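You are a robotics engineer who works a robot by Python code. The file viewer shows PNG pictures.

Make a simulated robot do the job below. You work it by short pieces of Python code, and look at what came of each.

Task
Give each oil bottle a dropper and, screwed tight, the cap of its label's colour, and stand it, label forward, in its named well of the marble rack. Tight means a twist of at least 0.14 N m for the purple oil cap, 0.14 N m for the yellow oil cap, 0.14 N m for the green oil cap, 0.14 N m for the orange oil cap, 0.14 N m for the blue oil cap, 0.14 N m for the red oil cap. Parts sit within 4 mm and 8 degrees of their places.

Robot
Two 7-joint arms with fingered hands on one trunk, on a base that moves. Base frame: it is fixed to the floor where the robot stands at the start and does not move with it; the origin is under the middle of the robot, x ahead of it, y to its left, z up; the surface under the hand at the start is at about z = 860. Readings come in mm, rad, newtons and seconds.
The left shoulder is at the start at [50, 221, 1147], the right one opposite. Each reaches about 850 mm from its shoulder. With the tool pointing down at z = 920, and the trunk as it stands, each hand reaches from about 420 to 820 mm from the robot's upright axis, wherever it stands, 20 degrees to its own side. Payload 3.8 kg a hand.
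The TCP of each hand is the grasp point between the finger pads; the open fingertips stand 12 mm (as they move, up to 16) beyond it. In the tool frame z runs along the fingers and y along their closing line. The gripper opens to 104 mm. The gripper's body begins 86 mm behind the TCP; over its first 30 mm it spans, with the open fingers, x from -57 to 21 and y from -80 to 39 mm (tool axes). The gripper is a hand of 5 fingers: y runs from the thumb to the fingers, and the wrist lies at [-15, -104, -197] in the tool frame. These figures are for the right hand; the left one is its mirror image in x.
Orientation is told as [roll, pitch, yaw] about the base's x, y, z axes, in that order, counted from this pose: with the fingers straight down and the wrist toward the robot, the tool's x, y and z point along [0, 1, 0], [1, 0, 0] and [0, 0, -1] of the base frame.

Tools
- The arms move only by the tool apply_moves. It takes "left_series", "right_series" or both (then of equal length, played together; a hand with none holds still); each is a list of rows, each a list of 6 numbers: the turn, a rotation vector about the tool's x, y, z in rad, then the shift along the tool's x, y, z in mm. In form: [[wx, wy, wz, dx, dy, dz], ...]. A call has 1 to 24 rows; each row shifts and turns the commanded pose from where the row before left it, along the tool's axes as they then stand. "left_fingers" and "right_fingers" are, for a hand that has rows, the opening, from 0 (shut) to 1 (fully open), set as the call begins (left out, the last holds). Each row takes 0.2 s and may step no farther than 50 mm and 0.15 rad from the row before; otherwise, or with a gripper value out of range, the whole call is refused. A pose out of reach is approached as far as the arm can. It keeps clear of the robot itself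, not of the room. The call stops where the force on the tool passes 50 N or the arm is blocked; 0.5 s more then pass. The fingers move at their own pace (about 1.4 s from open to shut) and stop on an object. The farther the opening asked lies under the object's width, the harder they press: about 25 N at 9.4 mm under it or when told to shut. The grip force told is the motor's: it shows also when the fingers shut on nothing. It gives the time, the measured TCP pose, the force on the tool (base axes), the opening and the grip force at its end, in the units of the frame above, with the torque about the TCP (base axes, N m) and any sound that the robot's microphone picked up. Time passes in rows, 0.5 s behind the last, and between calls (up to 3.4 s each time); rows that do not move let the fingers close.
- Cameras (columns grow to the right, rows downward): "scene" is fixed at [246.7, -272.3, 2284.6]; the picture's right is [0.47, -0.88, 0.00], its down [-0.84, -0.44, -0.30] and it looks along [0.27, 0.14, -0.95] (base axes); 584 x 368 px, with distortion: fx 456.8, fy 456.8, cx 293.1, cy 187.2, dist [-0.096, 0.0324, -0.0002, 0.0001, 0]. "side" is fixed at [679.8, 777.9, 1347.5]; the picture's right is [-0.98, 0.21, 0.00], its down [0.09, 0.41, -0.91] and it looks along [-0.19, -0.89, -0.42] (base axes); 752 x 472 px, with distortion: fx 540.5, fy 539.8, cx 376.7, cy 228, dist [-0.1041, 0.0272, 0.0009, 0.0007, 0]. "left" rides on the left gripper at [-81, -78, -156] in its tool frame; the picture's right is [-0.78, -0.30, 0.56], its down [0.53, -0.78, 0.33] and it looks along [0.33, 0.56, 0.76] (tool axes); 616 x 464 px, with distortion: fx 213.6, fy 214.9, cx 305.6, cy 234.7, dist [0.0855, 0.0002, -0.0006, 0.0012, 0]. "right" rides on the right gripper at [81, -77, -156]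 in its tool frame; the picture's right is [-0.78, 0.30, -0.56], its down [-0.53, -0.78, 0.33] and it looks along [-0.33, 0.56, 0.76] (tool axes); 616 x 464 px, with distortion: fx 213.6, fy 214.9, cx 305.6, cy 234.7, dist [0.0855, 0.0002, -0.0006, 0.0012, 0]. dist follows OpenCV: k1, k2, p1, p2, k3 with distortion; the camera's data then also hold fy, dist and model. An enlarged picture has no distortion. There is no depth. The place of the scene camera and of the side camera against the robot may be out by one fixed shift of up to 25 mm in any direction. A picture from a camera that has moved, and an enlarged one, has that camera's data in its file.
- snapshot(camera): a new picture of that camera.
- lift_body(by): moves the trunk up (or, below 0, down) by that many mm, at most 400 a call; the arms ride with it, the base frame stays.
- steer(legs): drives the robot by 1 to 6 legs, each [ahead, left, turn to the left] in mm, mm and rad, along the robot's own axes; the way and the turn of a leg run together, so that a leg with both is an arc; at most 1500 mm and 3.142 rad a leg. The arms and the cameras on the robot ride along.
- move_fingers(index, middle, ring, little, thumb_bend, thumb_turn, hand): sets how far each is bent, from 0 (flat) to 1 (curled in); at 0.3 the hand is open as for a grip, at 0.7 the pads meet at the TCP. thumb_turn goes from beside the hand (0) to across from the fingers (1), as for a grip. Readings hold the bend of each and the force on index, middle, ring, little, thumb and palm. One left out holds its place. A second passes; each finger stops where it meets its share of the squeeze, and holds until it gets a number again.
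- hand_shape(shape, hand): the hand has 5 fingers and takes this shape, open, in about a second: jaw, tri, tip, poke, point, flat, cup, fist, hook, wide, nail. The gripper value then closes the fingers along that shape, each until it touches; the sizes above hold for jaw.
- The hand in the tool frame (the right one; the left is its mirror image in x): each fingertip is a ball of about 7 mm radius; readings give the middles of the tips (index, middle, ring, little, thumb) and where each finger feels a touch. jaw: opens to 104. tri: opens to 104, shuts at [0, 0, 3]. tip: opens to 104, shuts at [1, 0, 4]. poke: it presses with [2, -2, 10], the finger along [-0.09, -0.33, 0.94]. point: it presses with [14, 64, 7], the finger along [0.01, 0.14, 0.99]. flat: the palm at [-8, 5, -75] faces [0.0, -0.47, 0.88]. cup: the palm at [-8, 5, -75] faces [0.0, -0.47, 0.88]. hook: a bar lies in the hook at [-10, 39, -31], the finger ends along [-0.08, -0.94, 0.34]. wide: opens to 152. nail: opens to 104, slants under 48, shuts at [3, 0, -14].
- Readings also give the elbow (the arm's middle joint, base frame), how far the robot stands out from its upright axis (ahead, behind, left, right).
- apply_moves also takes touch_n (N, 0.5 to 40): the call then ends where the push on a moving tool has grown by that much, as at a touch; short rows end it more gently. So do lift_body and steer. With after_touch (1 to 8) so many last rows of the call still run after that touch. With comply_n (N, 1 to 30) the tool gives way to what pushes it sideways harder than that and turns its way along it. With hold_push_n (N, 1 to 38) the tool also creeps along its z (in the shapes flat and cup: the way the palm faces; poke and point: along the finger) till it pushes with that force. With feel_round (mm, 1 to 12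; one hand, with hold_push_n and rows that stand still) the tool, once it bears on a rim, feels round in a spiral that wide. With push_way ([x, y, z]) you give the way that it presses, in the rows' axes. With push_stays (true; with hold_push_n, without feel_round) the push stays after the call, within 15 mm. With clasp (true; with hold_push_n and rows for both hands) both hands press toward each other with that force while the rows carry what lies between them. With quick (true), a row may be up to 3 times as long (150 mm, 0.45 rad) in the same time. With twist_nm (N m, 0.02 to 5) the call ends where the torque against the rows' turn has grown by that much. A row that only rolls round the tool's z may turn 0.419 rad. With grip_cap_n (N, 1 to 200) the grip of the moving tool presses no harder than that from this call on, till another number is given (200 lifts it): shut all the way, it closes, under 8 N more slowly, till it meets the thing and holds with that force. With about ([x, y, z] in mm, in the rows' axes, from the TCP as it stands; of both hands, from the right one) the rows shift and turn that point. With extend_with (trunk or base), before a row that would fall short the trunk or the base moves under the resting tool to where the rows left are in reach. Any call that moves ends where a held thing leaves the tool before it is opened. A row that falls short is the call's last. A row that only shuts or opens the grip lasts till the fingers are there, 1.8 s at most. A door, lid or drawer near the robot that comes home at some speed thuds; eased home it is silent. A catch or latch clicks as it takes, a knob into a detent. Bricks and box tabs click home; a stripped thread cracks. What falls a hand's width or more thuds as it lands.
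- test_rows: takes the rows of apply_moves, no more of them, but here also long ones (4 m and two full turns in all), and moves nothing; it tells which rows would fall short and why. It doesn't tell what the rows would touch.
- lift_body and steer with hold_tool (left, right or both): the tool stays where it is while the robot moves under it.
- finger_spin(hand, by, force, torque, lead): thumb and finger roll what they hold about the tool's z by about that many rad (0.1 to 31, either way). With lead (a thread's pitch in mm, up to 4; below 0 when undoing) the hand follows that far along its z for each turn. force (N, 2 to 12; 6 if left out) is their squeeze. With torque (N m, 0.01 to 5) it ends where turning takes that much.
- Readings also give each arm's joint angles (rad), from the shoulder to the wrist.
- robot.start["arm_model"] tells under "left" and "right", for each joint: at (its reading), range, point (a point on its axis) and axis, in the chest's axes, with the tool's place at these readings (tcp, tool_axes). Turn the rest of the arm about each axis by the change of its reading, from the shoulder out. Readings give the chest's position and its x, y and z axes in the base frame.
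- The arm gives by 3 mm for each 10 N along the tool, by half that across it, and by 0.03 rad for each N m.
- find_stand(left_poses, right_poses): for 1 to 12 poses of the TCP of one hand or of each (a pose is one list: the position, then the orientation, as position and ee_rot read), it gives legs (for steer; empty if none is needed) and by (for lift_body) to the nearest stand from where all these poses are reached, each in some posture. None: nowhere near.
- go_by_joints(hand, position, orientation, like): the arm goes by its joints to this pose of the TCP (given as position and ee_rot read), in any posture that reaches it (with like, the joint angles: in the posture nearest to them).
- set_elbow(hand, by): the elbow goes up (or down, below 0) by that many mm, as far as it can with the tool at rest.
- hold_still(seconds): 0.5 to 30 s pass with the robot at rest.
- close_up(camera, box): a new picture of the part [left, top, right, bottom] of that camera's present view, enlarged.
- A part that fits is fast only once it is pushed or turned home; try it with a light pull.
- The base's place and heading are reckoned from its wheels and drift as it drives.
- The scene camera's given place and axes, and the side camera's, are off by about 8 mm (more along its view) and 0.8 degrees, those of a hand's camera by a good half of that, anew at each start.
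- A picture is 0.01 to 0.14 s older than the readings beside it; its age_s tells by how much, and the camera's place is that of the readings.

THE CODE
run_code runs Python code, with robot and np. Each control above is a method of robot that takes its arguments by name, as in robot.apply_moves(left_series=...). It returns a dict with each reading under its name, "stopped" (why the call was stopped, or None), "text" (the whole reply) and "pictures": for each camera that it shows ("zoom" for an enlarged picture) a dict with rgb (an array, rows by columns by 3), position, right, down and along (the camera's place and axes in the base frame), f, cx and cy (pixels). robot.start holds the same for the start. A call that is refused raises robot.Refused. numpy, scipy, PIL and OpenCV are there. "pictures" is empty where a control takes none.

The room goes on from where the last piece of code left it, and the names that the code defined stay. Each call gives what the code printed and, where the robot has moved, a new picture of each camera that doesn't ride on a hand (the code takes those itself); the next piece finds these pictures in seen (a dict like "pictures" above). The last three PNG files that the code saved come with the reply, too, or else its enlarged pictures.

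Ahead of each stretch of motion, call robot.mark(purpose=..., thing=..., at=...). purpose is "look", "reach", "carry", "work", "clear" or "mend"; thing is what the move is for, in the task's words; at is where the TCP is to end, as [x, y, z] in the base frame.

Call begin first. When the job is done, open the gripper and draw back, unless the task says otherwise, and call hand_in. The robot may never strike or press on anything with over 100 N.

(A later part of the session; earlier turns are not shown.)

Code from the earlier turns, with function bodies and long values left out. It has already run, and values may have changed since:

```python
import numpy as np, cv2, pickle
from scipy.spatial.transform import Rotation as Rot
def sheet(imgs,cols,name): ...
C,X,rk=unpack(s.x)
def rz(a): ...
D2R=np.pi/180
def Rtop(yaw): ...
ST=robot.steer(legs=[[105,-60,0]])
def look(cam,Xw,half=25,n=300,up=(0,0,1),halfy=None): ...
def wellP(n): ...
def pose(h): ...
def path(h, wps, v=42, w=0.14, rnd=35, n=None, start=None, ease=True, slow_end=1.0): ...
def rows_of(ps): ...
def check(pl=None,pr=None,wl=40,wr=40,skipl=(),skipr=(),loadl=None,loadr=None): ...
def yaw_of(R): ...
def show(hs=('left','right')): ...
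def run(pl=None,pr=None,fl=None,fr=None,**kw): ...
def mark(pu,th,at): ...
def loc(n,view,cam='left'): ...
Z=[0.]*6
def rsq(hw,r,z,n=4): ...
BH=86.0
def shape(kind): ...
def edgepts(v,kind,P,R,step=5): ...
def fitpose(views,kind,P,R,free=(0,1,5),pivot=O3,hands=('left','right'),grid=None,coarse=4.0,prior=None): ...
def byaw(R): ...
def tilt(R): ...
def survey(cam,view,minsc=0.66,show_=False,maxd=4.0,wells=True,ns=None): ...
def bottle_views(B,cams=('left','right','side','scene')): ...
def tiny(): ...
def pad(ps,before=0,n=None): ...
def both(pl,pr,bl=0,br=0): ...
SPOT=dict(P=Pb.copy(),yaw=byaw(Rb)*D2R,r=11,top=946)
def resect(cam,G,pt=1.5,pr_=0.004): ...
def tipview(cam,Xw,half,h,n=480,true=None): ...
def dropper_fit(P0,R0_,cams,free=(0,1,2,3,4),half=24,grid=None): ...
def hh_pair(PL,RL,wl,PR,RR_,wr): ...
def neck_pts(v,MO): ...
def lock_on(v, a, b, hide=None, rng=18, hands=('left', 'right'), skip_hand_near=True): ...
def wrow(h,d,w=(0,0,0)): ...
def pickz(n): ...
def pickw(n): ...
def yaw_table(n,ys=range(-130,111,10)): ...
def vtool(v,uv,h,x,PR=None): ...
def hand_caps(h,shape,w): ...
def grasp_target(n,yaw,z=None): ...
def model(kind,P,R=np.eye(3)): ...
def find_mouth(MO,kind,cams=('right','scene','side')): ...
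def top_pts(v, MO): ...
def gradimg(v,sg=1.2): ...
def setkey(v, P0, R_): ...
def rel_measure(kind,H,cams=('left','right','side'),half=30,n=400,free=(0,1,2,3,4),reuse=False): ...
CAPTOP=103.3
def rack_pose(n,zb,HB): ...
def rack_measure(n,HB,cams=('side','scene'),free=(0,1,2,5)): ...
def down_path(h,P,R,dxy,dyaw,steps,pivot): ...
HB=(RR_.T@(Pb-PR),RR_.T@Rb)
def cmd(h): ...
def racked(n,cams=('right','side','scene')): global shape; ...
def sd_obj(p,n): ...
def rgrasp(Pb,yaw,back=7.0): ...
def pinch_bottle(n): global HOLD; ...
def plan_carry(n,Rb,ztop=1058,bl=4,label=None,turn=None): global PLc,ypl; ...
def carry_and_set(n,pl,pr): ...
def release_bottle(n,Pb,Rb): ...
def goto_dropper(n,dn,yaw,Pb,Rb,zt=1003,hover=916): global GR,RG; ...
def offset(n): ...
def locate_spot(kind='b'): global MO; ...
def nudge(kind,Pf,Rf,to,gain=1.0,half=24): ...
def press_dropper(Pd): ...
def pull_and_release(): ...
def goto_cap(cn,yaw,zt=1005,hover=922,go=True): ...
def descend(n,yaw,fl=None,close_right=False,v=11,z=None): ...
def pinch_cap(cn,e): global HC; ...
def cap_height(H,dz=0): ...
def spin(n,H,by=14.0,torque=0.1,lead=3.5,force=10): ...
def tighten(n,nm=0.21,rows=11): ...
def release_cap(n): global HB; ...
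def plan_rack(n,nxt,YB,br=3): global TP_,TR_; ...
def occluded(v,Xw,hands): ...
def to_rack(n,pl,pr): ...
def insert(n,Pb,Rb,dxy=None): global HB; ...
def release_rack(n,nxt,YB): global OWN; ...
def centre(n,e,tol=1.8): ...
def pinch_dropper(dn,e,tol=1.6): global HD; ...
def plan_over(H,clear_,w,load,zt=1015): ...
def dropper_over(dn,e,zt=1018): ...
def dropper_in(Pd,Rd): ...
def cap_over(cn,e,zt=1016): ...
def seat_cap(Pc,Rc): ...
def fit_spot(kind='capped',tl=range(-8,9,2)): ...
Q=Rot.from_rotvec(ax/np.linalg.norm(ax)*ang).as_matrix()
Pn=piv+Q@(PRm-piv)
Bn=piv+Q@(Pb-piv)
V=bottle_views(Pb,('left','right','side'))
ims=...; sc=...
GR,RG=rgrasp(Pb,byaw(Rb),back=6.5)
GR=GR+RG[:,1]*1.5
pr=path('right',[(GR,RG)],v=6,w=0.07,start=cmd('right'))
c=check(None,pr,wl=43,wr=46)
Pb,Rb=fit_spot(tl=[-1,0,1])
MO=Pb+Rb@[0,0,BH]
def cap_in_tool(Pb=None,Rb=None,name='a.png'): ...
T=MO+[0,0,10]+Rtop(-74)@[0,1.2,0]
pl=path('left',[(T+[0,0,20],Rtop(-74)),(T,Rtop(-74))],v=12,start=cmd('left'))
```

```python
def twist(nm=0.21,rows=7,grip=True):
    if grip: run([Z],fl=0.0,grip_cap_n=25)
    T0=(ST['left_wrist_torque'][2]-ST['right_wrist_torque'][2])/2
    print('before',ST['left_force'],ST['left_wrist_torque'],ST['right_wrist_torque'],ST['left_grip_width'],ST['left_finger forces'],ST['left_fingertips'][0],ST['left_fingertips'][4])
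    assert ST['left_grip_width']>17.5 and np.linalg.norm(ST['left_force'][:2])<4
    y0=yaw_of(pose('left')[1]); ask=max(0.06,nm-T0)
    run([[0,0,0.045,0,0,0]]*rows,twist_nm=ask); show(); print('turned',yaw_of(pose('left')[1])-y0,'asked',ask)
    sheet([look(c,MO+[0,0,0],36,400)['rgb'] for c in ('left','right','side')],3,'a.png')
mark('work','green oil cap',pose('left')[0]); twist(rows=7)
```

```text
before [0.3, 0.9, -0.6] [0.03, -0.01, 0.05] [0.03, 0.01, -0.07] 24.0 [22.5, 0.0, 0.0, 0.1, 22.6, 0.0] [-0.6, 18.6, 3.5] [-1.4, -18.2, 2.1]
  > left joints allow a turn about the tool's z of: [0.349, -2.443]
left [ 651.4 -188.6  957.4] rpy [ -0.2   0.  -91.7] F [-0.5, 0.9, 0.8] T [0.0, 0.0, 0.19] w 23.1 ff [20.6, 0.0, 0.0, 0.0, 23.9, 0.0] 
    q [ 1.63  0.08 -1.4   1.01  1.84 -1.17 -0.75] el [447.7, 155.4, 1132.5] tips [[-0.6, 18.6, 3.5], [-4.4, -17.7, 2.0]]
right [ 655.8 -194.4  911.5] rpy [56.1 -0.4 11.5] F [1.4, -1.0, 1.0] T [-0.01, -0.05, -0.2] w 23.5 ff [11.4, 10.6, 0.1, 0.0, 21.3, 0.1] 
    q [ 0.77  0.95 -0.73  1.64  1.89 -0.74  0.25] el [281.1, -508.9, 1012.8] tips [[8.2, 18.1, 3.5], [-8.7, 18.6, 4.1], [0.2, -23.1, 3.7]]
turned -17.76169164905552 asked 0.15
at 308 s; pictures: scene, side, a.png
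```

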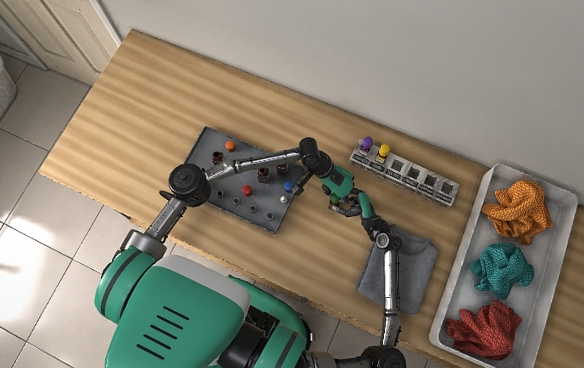

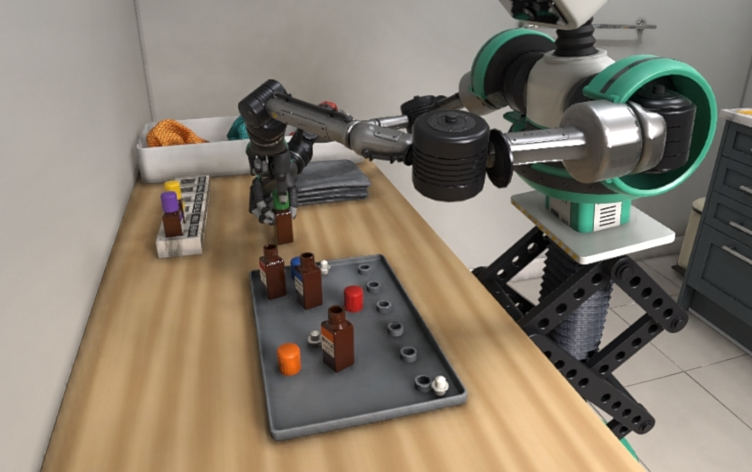

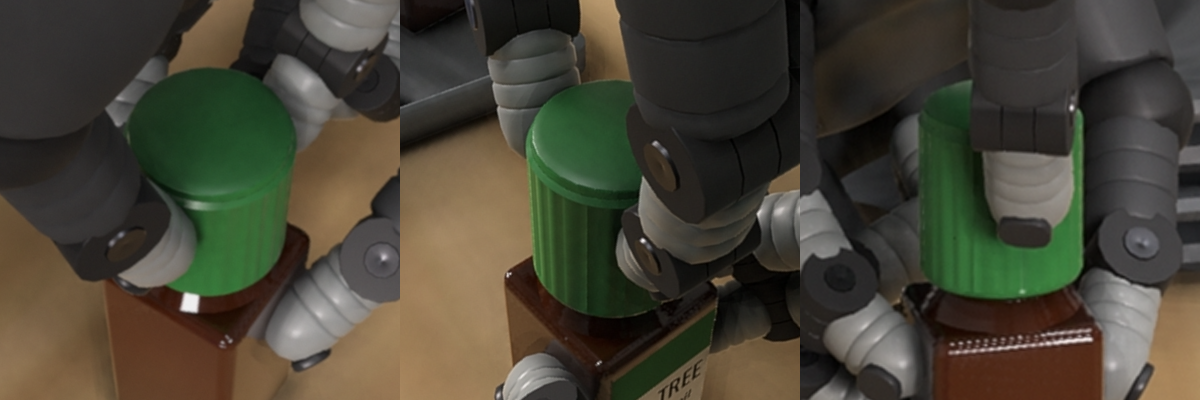

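```python
release_cap('tea'); YB=25; pl,pr=plan_rack('tea','ora',YB,br=3)
```

```text
[ 652.431 -188.6    861.543] -77.15207333287813 [0.8 0.4] 0.5207077659690439
[-38.656  -1.497  34.896] [[8.2, 18.1, 3.5], [-8.7, 18.6, 4.1], [-24.9, -4.1, -65.4], [-37.5, -5.6, -69.6], [-1.1, -22.9, 3.1]]
rack pose [ 851.315 -315.091  952.466] [ 56.27   -1.243 -90.086]
{'left': (19.7, 'ora', 18.0), 'right': (8.0, 'in_lem', 20.0), 'right load': (7.0, 'rack', 20.0), 'hands': (15.9, 0.0), 'rows': 21}
every row is in reach
thumb room going in [np.float64(8.0), np.float64(8.0), np.float64(3.9), np.float64(1.5)] rack 10.4
at 309 s; pictures: scene, side, a.png
```

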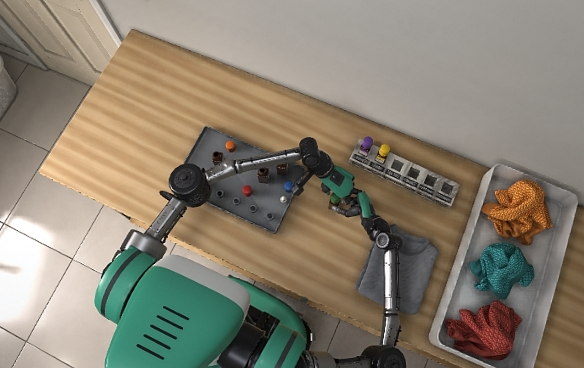

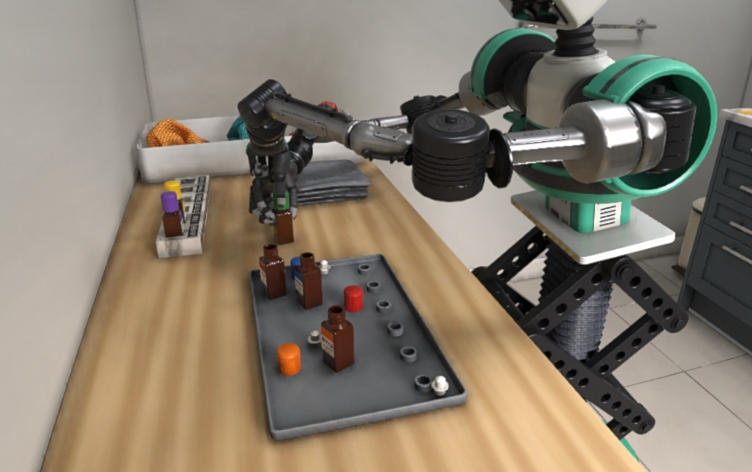

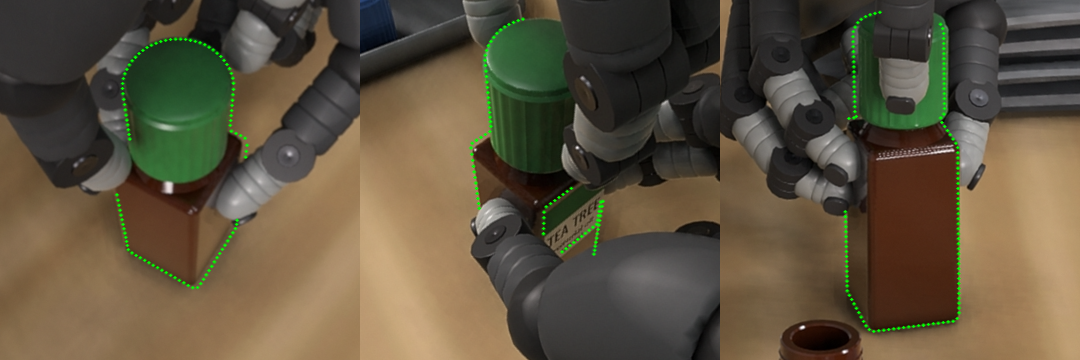

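```python
Pb,Rb=to_rack('tea',pl,pr); Pb6,Rb6=rack_measure('tea',HB,cams=('side','scene'),free=(0,1,2,3,4,5))
```

```text
left off aim [ 2.3 -0.1 -1.3] [-0.07  0.16 -0.13]
right off aim [-0.2  0.6 -1.1] [-0.07  0.06  0.02]
  > left joints allow a turn about the tool's z of: [4.014, -1.92]
  > right joints allow a turn about the tool's z of: [2.269, -2.094]
left [607.5 204.8 976.7] rpy [ 0.   0.2 24.9] F [0.0, -0.1, -0.1] T [0.0, 0.02, -0.02] w 41.1 ff [0.1, 0.1, 0.1, 0.0, 0.1, 0.0] 
    q [ 1.89  1.2  -1.69  2.14  1.02 -1.46  1.41] el [285.6, 420.4, 1172.3] tips [[-1.4, 26.7, 4.3], [0.2, -27.7, 3.2]]
right [ 851.1 -314.5  951.4] rpy [ 56.2  -1.3 -90.1] F [0.5, -0.3, -0.9] T [0.0, 0.01, 0.02] w 24.1 ff [10.8, 10.0, 0.0, 0.0, 20.9, 0.0] 
    q [ 1.09  0.37 -0.84  1.24 -0.22 -1.44  2.46] el [393.9, -362.9, 1004.8] tips [[8.2, 18.1, 3.5], [-8.6, 18.7, 4.5], [-0.4, -21.4, 3.0]]
foot - well [-1.3  2.1  6.7] by reading [-0.3  0.5  5.9] yaw off 2.4 tilt [0.1 0.1] 0.55
foot - well [-0.8  0.3  6.1] by reading [-0.3  0.5  5.9] yaw off 1.4 tilt [-0.2  1.4] 0.61
at 314 s; pictures: scene, side, a.png
```

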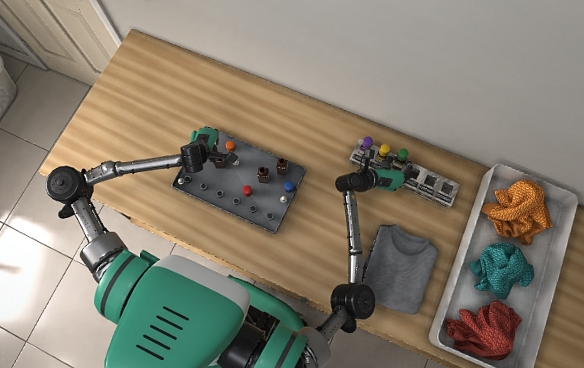

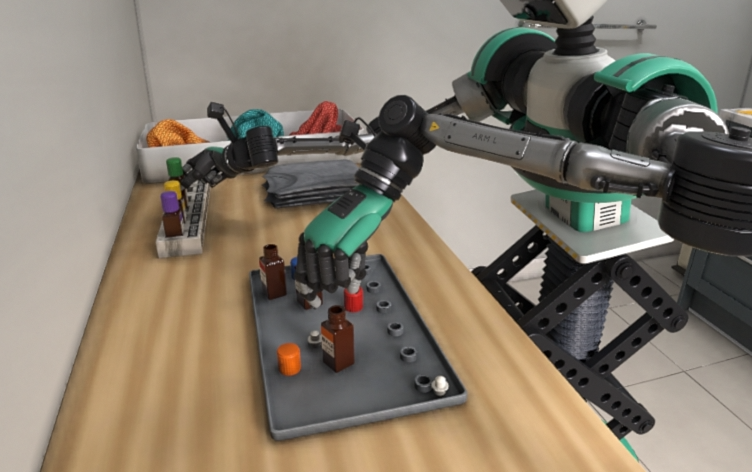

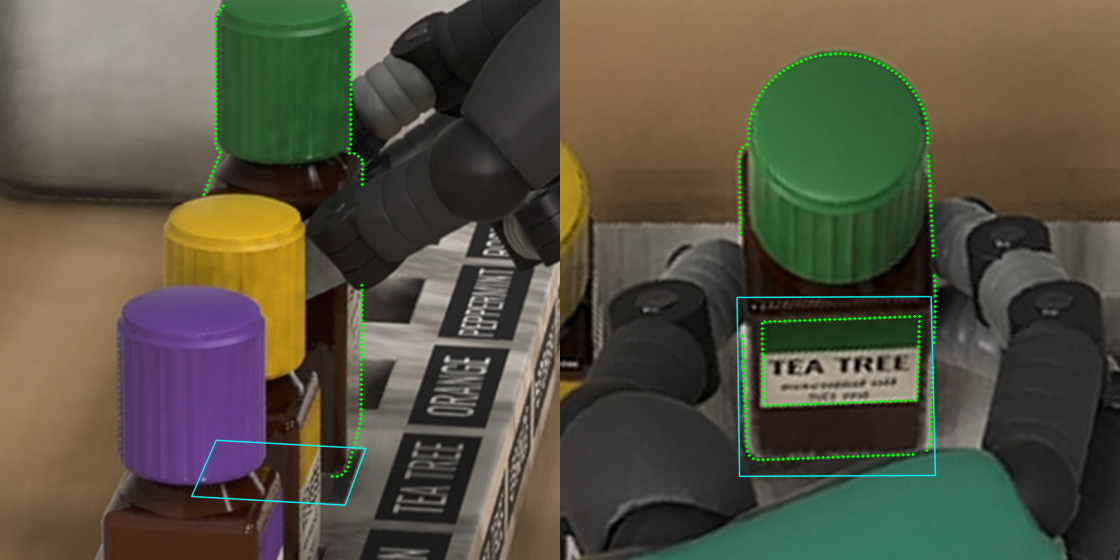

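```python
import inspect
show()
print(Pb6, Rb6)
tiny()
```

```text
> left joints allow a turn about the tool's z of: [4.014, -1.92]
  > right joints allow a turn about the tool's z of: [2.269, -2.094]
left [607.5 204.8 976.7] rpy [ 0.   0.2 24.9] F [0.0, -0.1, -0.1] T [0.0, 0.02, -0.02] w 41.1 ff [0.1, 0.1, 0.1, 0.0, 0.1, 0.0] 
    q [ 1.89  1.2  -1.69  2.14  1.02 -1.46  1.41] el [285.6, 420.4, 1172.3] tips [[-1.4, 26.7, 4.3], [0.2, -27.7, 3.2]]
right [ 851.1 -314.5  951.4] rpy [ 56.2  -1.3 -90.1] F [0.5, -0.3, -0.9] T [0.0, 0.01, 0.02] w 24.1 ff [10.8, 10.0, 0.0, 0.0, 20.9, 0.0] 
    q [ 1.09  0.37 -0.84  1.24 -0.22 -1.44  2.46] el [393.9, -362.9, 1004.8] tips [[8.2, 18.1, 3.5], [-8.6, 18.7, 4.5], [-0.4, -21.4, 3.0]]
[ 858.026 -314.418  900.06 ] [[-0.999  0.042 -0.004]
 [-0.042 -0.999  0.024]
 [-0.003  0.024  1.   ]]
at 314 s; pictures: t.png
```

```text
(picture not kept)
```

```python
tiny()
```

```text
at 314 s; pictures: t.png
```

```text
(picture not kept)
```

```python
tiny()
```

```text
at 314 s; pictures: t.png
```

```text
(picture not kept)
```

```python
Pb6,Rb6=rack_measure('tea',HB,free=(0,1,2,3,4,5))
```

```text
foot - well [-0.8  0.3  6.1] by reading [-0.3  0.5  5.9] yaw off 1.4 tilt [-0.2  1.3] 0.61
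at 314 s; pictures: a.png
```

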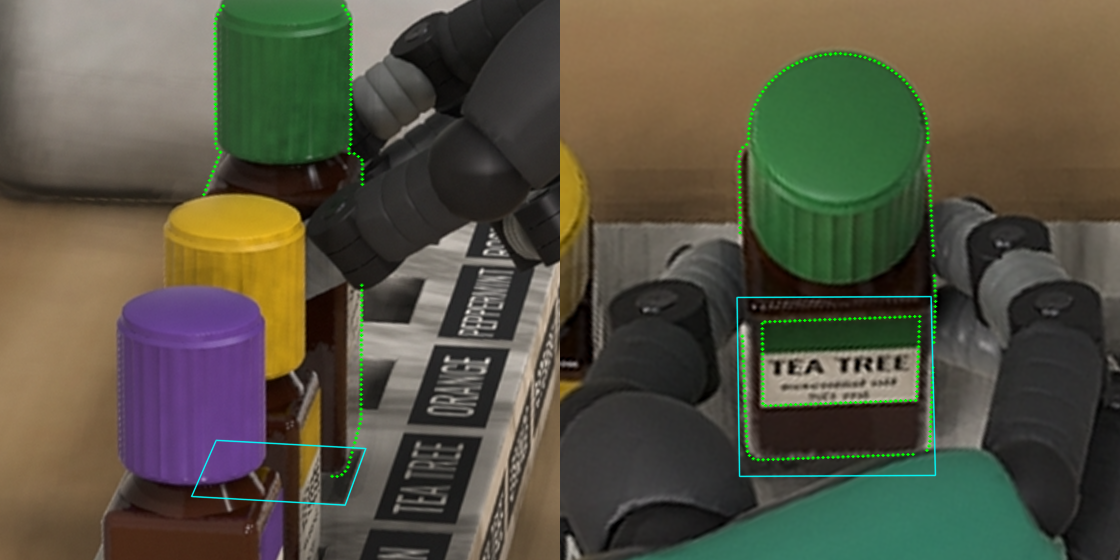

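```python
def insert(n,Pb,Rb,dxy=None,ftilt=0.8):
    global HB
    PR,RR_=pose('right'); e=Pb-wellP(n); dy=(byaw(Rb)-np.degrees(rk[2]))%360-180; c=cmd('right')[0]-PR; print('cmd - read',c.round(1))
    dxy=-e[:2]-0.4*c[:2] if dxy is None else dxy
    Rt=Rot.from_rotvec(np.cross(Rb[:,2],[0,0,1])*ftilt).as_matrix(); Q=rz(-dy*0.8*D2R)@Rt
    R1=Q@RR_; P1=Pb+Q@(PR-Pb)+np.r_[dxy,0]; pr=[(PR,RR_)]; z=0
    for s_ in [2,2.5,3,4,5,5,5,4,3,2,2,2]: z+=s_; pr.append((P1-[0,0,z],R1))
    print('first row',np.round(rows_of(pr)[0],3))
    run(None,rows_of(pr),touch_n=6); show(['right']); d=pose('right')[0]-PR; print('moved',d,'depth',e[2]+d[2])
    HB=(RR_.T@(Pb-PR),RR_.T@Rb)
    sheet([look(c,wellP(n)+[0,0,35],60,480,up=(1,0,0) if c=='scene' else (0,0,1))['rgb'] for c in ('right','side','scene')],3,'a.png'); return e[2]+d[2]
mark('carry','tea tree oil bottle',pose('right')[0]-[0,0,30])
insert('tea',Pb6,Rb6)
```

```text
cmd - read [ 0.1 -0.1  1.2]
first row [-0.006 -0.003  0.026 -1.155  1.037  1.896]
STOPPED: stopped in row 11 (right hand): the force on the tool changed by as much as was asked; the commanded pose now lies on the row's line, as far along as the tool got
  > right joints allow a turn about the tool's z of: [2.443, -2.094]
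  > stopped in row 11 (right hand): the force on the tool changed by as much as was asked; the commanded pose now lies on the row's line, as far along as the tool got
right [ 853.5 -315.3  922.6] rpy [ 56.4  -0.3 -91.2] F [0.1, -0.6, 1.6] T [-0.01, 0.02, 0.0] w 24.2 ff [10.8, 10.6, 0.0, 0.0, 21.3, 0.0] 
    q [ 1.06  0.34 -0.83  1.17 -0.26 -1.39  2.52] el [392.4, -355.6, 993.1] tips [[8.2, 18.1, 3.5], [-8.6, 18.7, 4.5], [0.7, -22.0, 2.9]]
moved [  2.4  -0.8 -28.8] depth -22.674283360674167
at 316 s; pictures: scene, side, a.png
```

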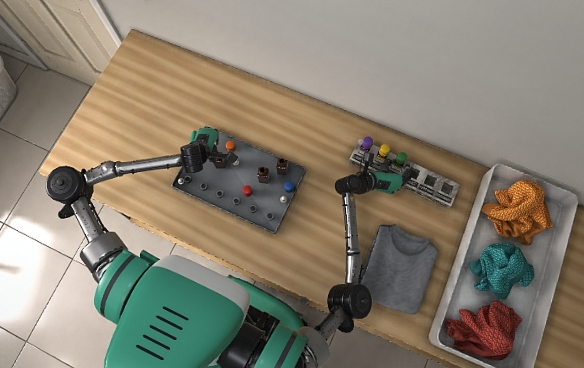

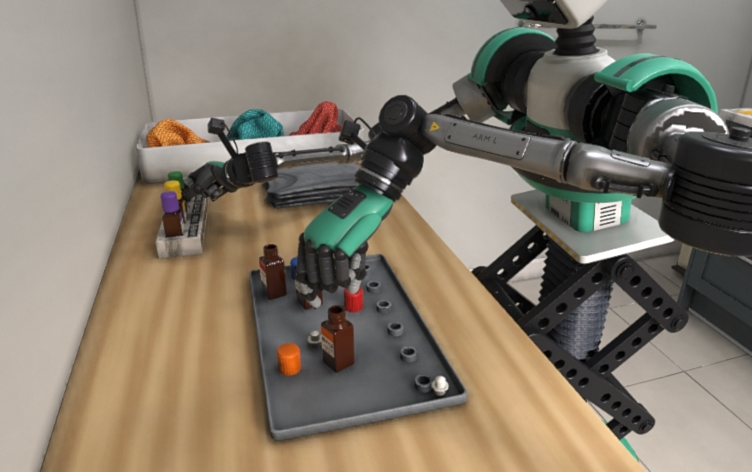

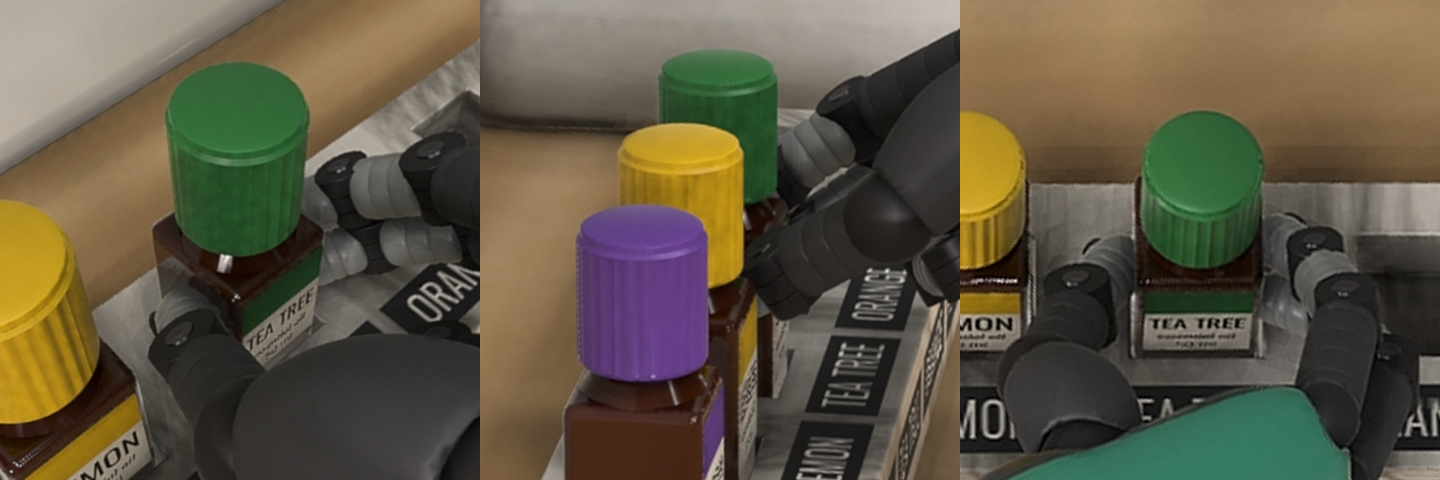

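```python
YB=25
e=release_rack('tea','ora',YB)
```

```text
36.4 [0.0, 0.1, 0.0, 0.0, 0.1, 0.1] [0.7, -0.3, -0.3]
left [('ora', [-0.7, -0.2]), ('c_ora', [-0.7, -0.2]), ('c_ros', [-0.5, -0.2]), ('d3', [-0.6, -0.2]), ('d5', [-0.5, -0.6]), ('r1', [-0.5, -0.6]), ('r2', [-0.5, -0.4]), ('r3', [-0.5, -0.3]), ('r4', [-0.5, -0.2])] left out ['pep']
true tool - read: [0.68 0.06 0.24] [ 0.08  0.05 -0.03] rms 0.04
{'left': (6.0, 'ora', 3.25), 'right': (-1.5, 'in_lem', 0.0), 'hands': (243.4, 6.0), 'rows': 7}
left off aim [-1.4 -1.   0.7] [-0.07  0.16 -0.13]
right off aim [-0.6 -0.3 -1.2] [ 0.    0.06 -0.  ]
  > left joints allow a turn about the tool's z of: [4.014, -1.745]
  > right joints allow a turn about the tool's z of: [2.094, -6.283]
left [603.4 203.9 946.1] rpy [ 0.   0.2 24.9] F [0.8, -0.4, 1.1] T [0.02, -0.04, 0.0] w 41.1 ff [0.1, 0.1, 0.0, 0.0, 0.1, 0.0] 
    q [ 1.82  1.2  -1.72  2.15  0.94 -1.41  1.45] el [285.3, 422.0, 1162.8] tips [[-1.4, 26.7, 4.3], [0.2, -27.7, 3.2]]
right [ 800.9 -314.7  955.7] rpy [ 56.   -0.4 -91.1] F [0.0, 1.2, 0.2] T [0.0, -0.02, -0.02] w 36.7 ff [0.0, 0.0, 0.1, 0.0, 0.1, 0.0] 
    q [ 0.96  0.46 -0.78  1.51 -0.23 -1.58  2.44] el [366.3, -389.7, 983.8] tips [[6.8, 25.9, 4.0], [-9.2, 24.9, 3.6], [-0.7, -26.0, 3.4]]
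left [('ora', [-1.7, -1.3]), ('pep', [-1.4, -0.8]), ('c_ora', [-1.7, -1.1]), ('c_ros', [-1.1, -0.9]), ('d3', [-1.4, -1.1]), ('d5', [-1.0, -1.8]), ('r1', [-1.2, -1.8]), ('r2', [-1.2, -1.5]), ('r3', [-1.1, -1.2]), ('r4', [-1.1, -1.1])] left out []
true tool - read: [1.43 0.91 0.56] [ 0.06  0.09 -0.08] rms 0.07
still to go (tool axes) [0.1 0.4 1.2]
tea foot - well [  0.3   0.7 -22.5] yaw off -0.9 tilt [0.2 0.3] 0.61
at 320 s; pictures: scene, side, a.png
```

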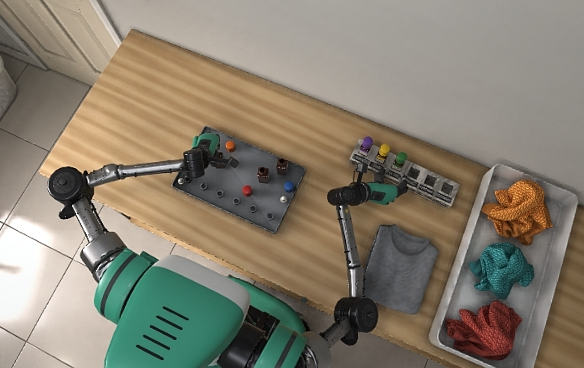

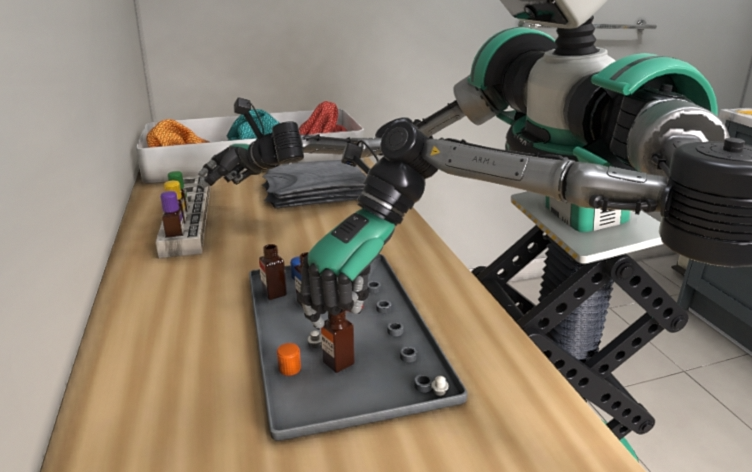

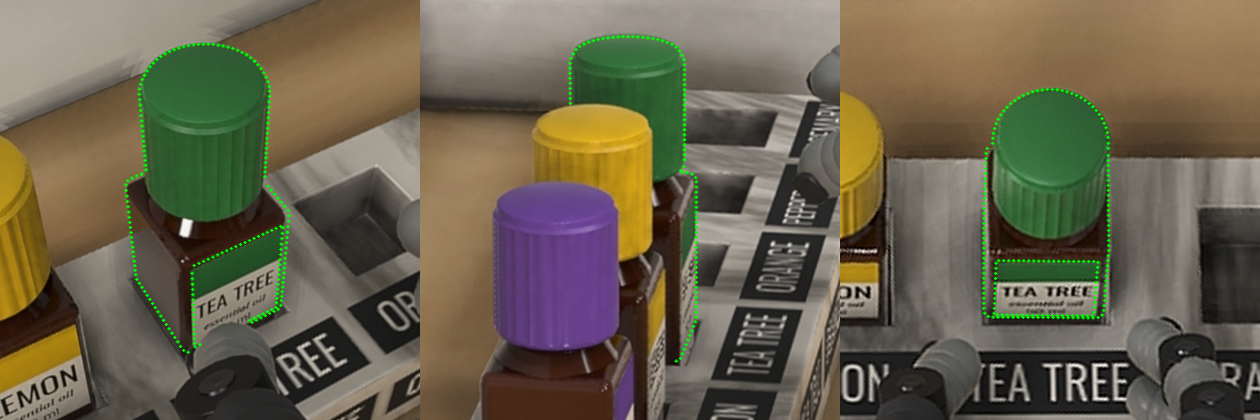

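```python
n='ora'
e=centre(n,e)
Pb,Rb=pinch_bottle(n)
pl,pr=plan_carry(n,Rb,bl=3)
```

```text
> left joints allow a turn about the tool's z of: [4.014, -1.745]
left [603.5 204.  945.9] rpy [ 0.   0.2 24.9] F [0.3, 0.9, -0.4] T [-0.02, 0.02, -0.01] w 18.1 ff [9.5, 0.0, 0.0, 0.0, 9.6, 0.1] 
    q [ 1.82  1.2  -1.72  2.15  0.94 -1.41  1.45] el [285.3, 422.0, 1162.8] tips [[-0.4, 15.2, 4.3], [-0.2, -15.2, 3.8]]
[ 0.333 -0.072 -0.683] yaw 34.98510172992904 28.170292434428475 [-0.9 -0.5] 0.5839663268372522
[-0.094  1.427 81.279]
left yaw 24.86636830867773 -> -85.1187334212513
{'left': (48.0, 'c_ora', 0.0), 'left load': (18.7, 'd3', 0.0), 'right': (33.6, 'in_lem', 0.0), 'hands': (23.1, 21.0), 'rows': 22}
every row is in reach
at 321 s; pictures: scene, side, a.png
```

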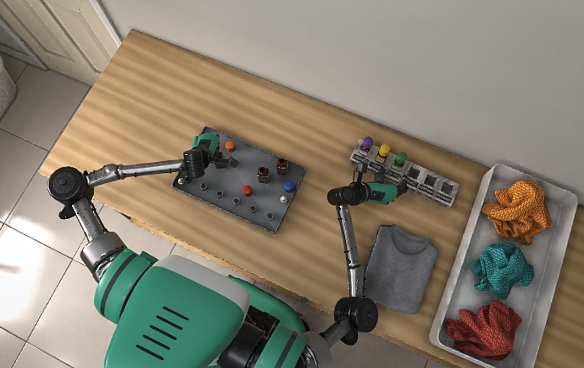

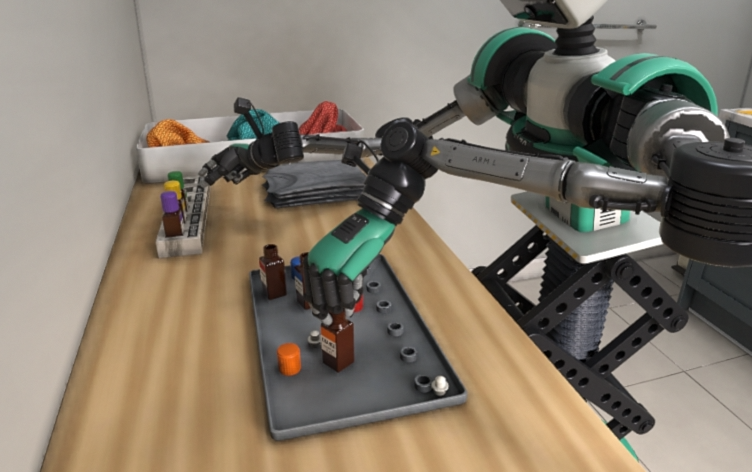

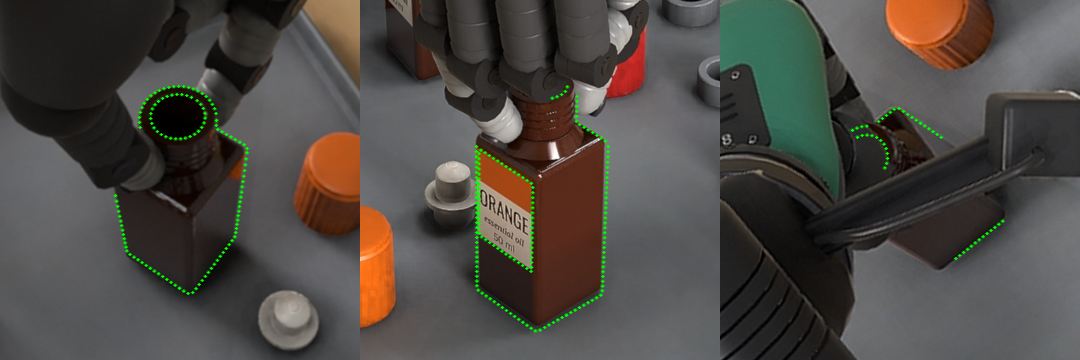

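```python
Pb,Rb=carry_and_set(n,pl,pr)
```

```text
left off aim [ 0.7  0.4 -1.2] [-0.09 -0.24  0.15]
right off aim [-0.7  1.2  0.7] [ 0.06  0.13 -0.22]
  > left joints allow a turn about the tool's z of: [0.524, -2.269]
  > right joints allow a turn about the tool's z of: [2.269, -1.222]
left [ 660.7 -193.2  946.6] rpy [  0.2  -0.1 -85. ] F [-1.0, 0.0, -1.0] T [-0.01, 0.0, 0.02] w 17.5 ff [9.7, 0.0, 0.0, 0.1, 9.6, 0.0] 
    q [ 1.62  0.1  -1.43  1.05  1.78 -1.09 -0.62] el [450.7, 157.8, 1129.3] tips [[-1.6, 15.0, 4.2], [-0.2, -15.2, 3.8]]
right [ 676.1 -256.6  952.3] rpy [56.1  0.1 14.8] F [1.0, -0.2, 0.6] T [-0.01, 0.01, -0.01] w 57.2 ff [0.0, 0.0, 0.0, 0.0, 0.0, 0.0] 
    q [ 0.9   0.97 -0.71  1.44  2.06 -0.97  0.09] el [297.7, -507.1, 1037.1] tips [[7.7, 36.2, 3.8], [-9.0, 35.5, 4.5], [-0.7, -37.4, 3.0]]
hanging [ 658.527 -192.076  865.975] [ 661.069 -194.764  865.324] -75.83623623688489 [ 0.8 -0.6] 0.5889603959657312
STOPPED: stopped in row 6 (left hand): the force on the tool changed by as much as was asked; the commanded pose now lies on the row's line, as far along as the tool got
  > left joints allow a turn about the tool's z of: [0.524, -2.269]
  > stopped in row 6 (left hand): the force on the tool changed by as much as was asked; the commanded pose now lies on the row's line, as far along as the tool got
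left [ 660.  -192.7  939.9] rpy [  0.2  -0.2 -84.8] F [-0.4, -0.6, -0.1] T [-0.04, -0.02, 0.0] w 17.5 ff [9.9, 0.1, 0.0, 0.0, 9.9, 0.1] 
    q [ 1.6   0.09 -1.43  1.04  1.78 -1.08 -0.63] el [445.6, 159.9, 1123.5] tips [[-1.6, 15.0, 4.2], [-0.2, -15.2, 3.8]]
[-0.7  0.5 -6.7]
at 328 s; pictures: scene, side, a.png
```

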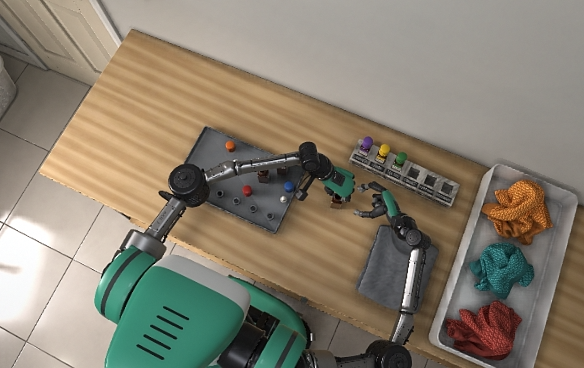

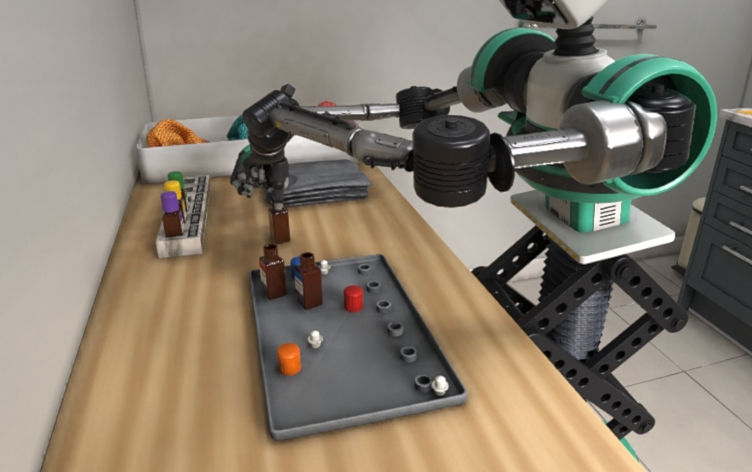

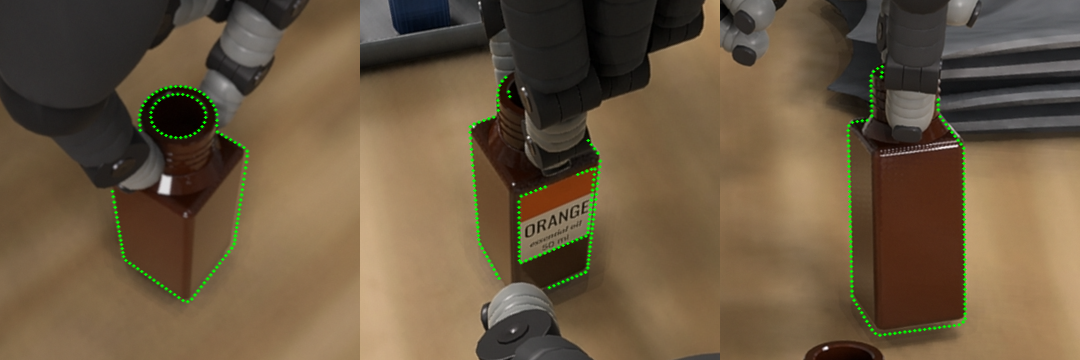

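```python
Pb,Rb=release_bottle(n,Pb,Rb)
for d_ in ('d3','d5','d6','c_ora'): yaw_table(d_)
```

```text
standing [ 659.191 -191.894  858.783] -74.38358990210827 0.6121388428946776 33.6
d3 -130:3 -120:5 -110:8 -100:12 -90:17 -80:22 -70:25 -60:24 -50:23 -40:21 -30:19 -20:17 -10:16 0:16 10:14 20:13 30:11 40:9 50:8 60:8 70:10 80:12 90:16 100:20 110:24
d5 -130:1 -120:1 -110:1 -100:1 -90:1 -80:0 -70:0 -60:0 -50:0 -40:0 -30:0 -20:0 -10:0 0:0 10:1 20:1 30:0 40:0 50:0 60:0 70:0 80:0 90:0 100:0 110:0
d6 -130:0 -120:0 -110:0 -100:0 -90:0 -80:0 -70:0 -60:0 -50:0 -40:0 -30:1 -20:0 -10:-2 0:-5 10:-5 20:-4 30:-2 40:0 50:1 60:1 70:1 80:1 90:1 100:1 110:1
c_ora -130:6 -120:9 -110:13 -100:17 -90:22 -80:20 -70:16 -60:11 -50:7 -40:5 -30:4 -20:3 -10:3 0:3 10:3 20:3 30:3 40:4 50:5 60:9 70:13 80:17 90:22 100:20 110:16
at 330 s; pictures: scene, side, a.png
```

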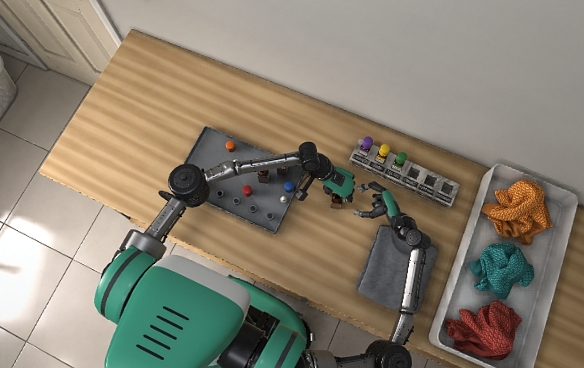

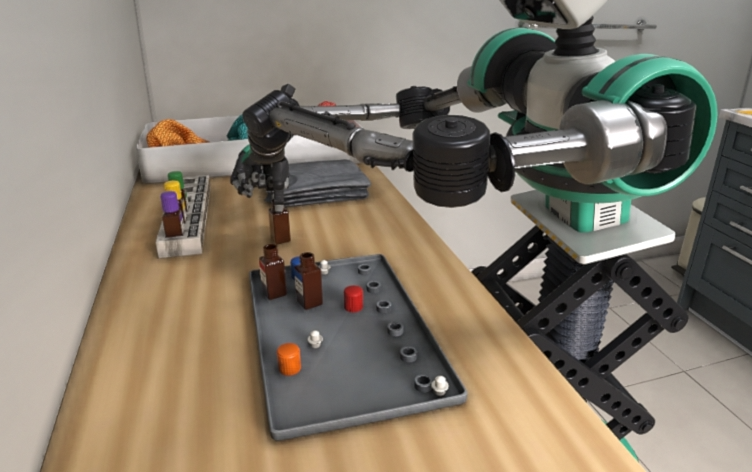

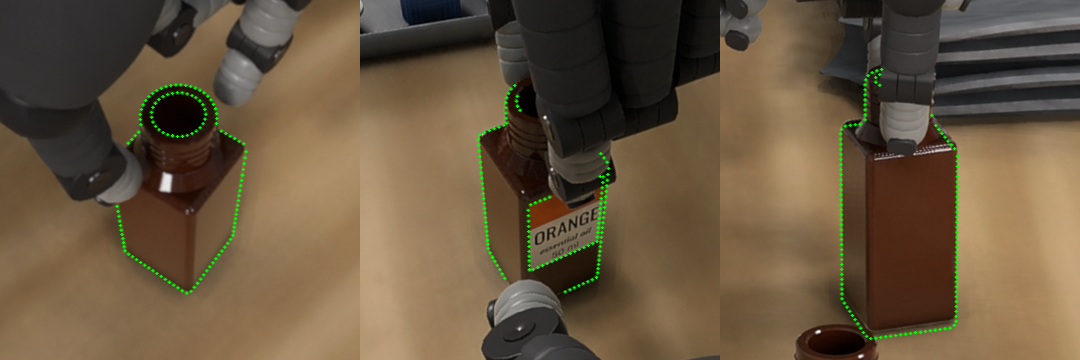

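```python
dn='d3'; yaw=-70
goto_dropper(n,dn,yaw,Pb,Rb,zt=1008)
```

```text
{'left': (2.9, 'spot', 0.5), 'right': (10.2, 'spot', 10.0), 'hands': (18.6, 0.0), 'rows': 14} {'left': (20.8, 'd3', 13.0), 'right': (10.2, 'spot', 10.0), 'hands': (18.6, 0.0), 'rows': 14} every row is in reach
left off aim [2.3 0.4 2. ] [ 0.42 -0.15 -0.3 ]
right off aim [-0.1 -1.4  0.2] [-0.09  0.03  0.14]
  > left joints allow a turn about the tool's z of: [2.269, -3.491]
  > right joints allow a turn about the tool's z of: [2.443, -1.396]
left [632.6 159.2 918. ] rpy [  0.3   0.3 -70.3] F [0.4, 0.3, -0.1] T [-0.03, 0.01, -0.01] w 33.6 ff [0.0, 0.1, 0.0, 0.1, 0.0, 0.0] 
    q [ 1.47  1.08 -1.36  1.64  1.89 -1.09 -0.79] el [314.9, 405.6, 1119.1] tips [[0.2, 23.1, 4.1], [-0.5, -25.1, 2.7]]
right [ 661.9 -199.8  912.7] rpy [55.9  0.1 15.8] F [1.1, 0.0, 0.6] T [0.03, 0.0, 0.0] w 57.2 ff [0.0, 0.0, 0.0, 0.0, 0.1, 0.0] 
    q [ 0.84  0.92 -0.78  1.54  1.98 -0.83  0.13] el [298.7, -496.0, 1015.3] tips [[7.7, 36.2, 3.8], [-9.0, 35.5, 4.5], [-0.7, -37.4, 3.0]]
bottle in right tool [ 3.896 -1.455  6.475] 0.7036460173081434
at 333 s; pictures: scene, side, a.png
```

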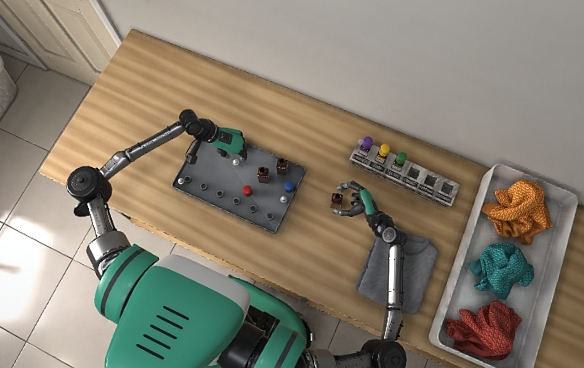

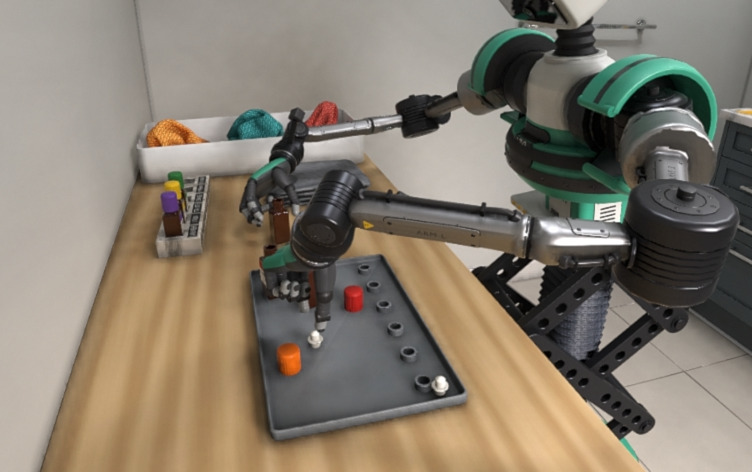

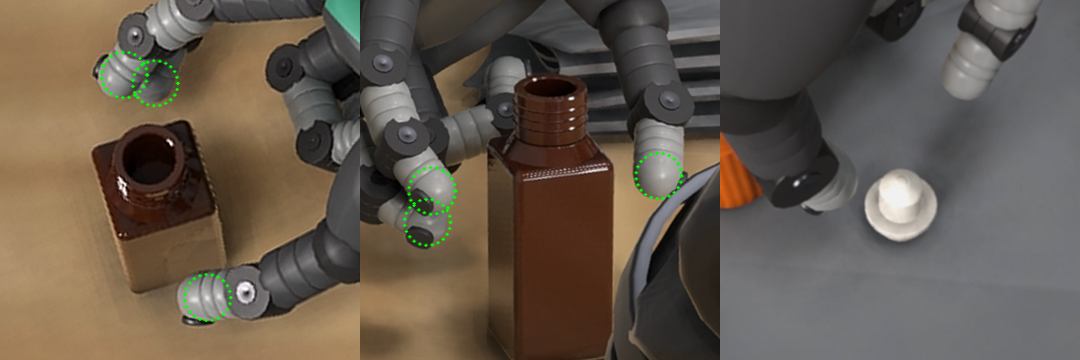

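```python
e=descend(dn,yaw,fl=0.27,close_right=True)
sheet([look('left',X[dn],30,360)['rgb'],tipview('side',X[dn],30,'left',360),look('right',SPOT['P']+[0,0,55],55,360)['rgb']],3,'a.png')
```

```text
left [('pep', [-0.1, -0.2]), ('ros', [-0.3, -0.4]), ('c_ros', [-0.4, -0.2]), ('c_pep', [-0.4, 0.1]), ('d3', [-0.3, 0.0]), ('d6', [-0.5, -0.1]), ('r2', [-0.4, 0.2]), ('r3', [-0.5, 0.1]), ('r4', [-0.5, -0.1]), ('r5', [-0.5, -0.1]), ('r6', [-0.5, -0.2])] left out []
true tool - read: [ 0.4  -0.07 -0.31] [-0.05 -0.06  0.03] rms 0.09
{'left': (15.4, 'table', 6.0), 'hands': (298.0, 6.0), 'rows': 7}
left off aim [-0.7 -0.8  0.6] [0.16 0.24 0.21]
  > left joints allow a turn about the tool's z of: [2.269, -3.491]
  > right joints allow a turn about the tool's z of: [2.443, -1.396]
left [629.4 158.  888.1] rpy [ -0.2   0.2 -69.8] F [-0.7, 0.1, 1.2] T [0.03, -0.01, 0.0] w 28.2 ff [0.0, 0.1, 0.1, 0.0, 0.0, 0.0] 
    q [ 1.41  1.08 -1.36  1.63  1.88 -1.04 -0.81] el [312.1, 403.4, 1109.6] tips [[-0.3, 20.9, 4.3], [-0.2, -21.6, 3.2]]
right [ 661.8 -199.6  912.4] rpy [56.1  0.  15.8] F [0.4, -0.1, 0.5] T [0.01, -0.03, 0.0] w 27.4 ff [9.2, 9.1, 0.0, 0.1, 18.2, 0.1] 
    q [ 0.84  0.92 -0.78  1.54  1.98 -0.83  0.13] el [298.7, -496.0, 1015.3] tips [[7.3, 19.2, 4.1], [-9.2, 19.4, 4.0], [0.5, -21.7, 2.5]]
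left [('pep', [-0.2, 1.5]), ('ros', [-0.8, 1.7]), ('c_ros', [0.3, 0.8]), ('c_pep', [0.0, 1.9]), ('d3', [0.0, 0.4]), ('d6', [-0.0, 1.4]), ('r2', [0.7, 0.4]), ('r3', [0.5, 0.6]), ('r4', [0.4, 0.7]), ('r5', [0.4, 0.9]), ('r6', [0.3, 1.1])] left out []
true tool - read: [-0.49 -0.34  0.61] [-0.03 -0.08  0.04] rms 0.12
still to go (tool axes) [ 1.8 -0.6  1.4]
at 334 s; pictures: scene, side, a.png
```

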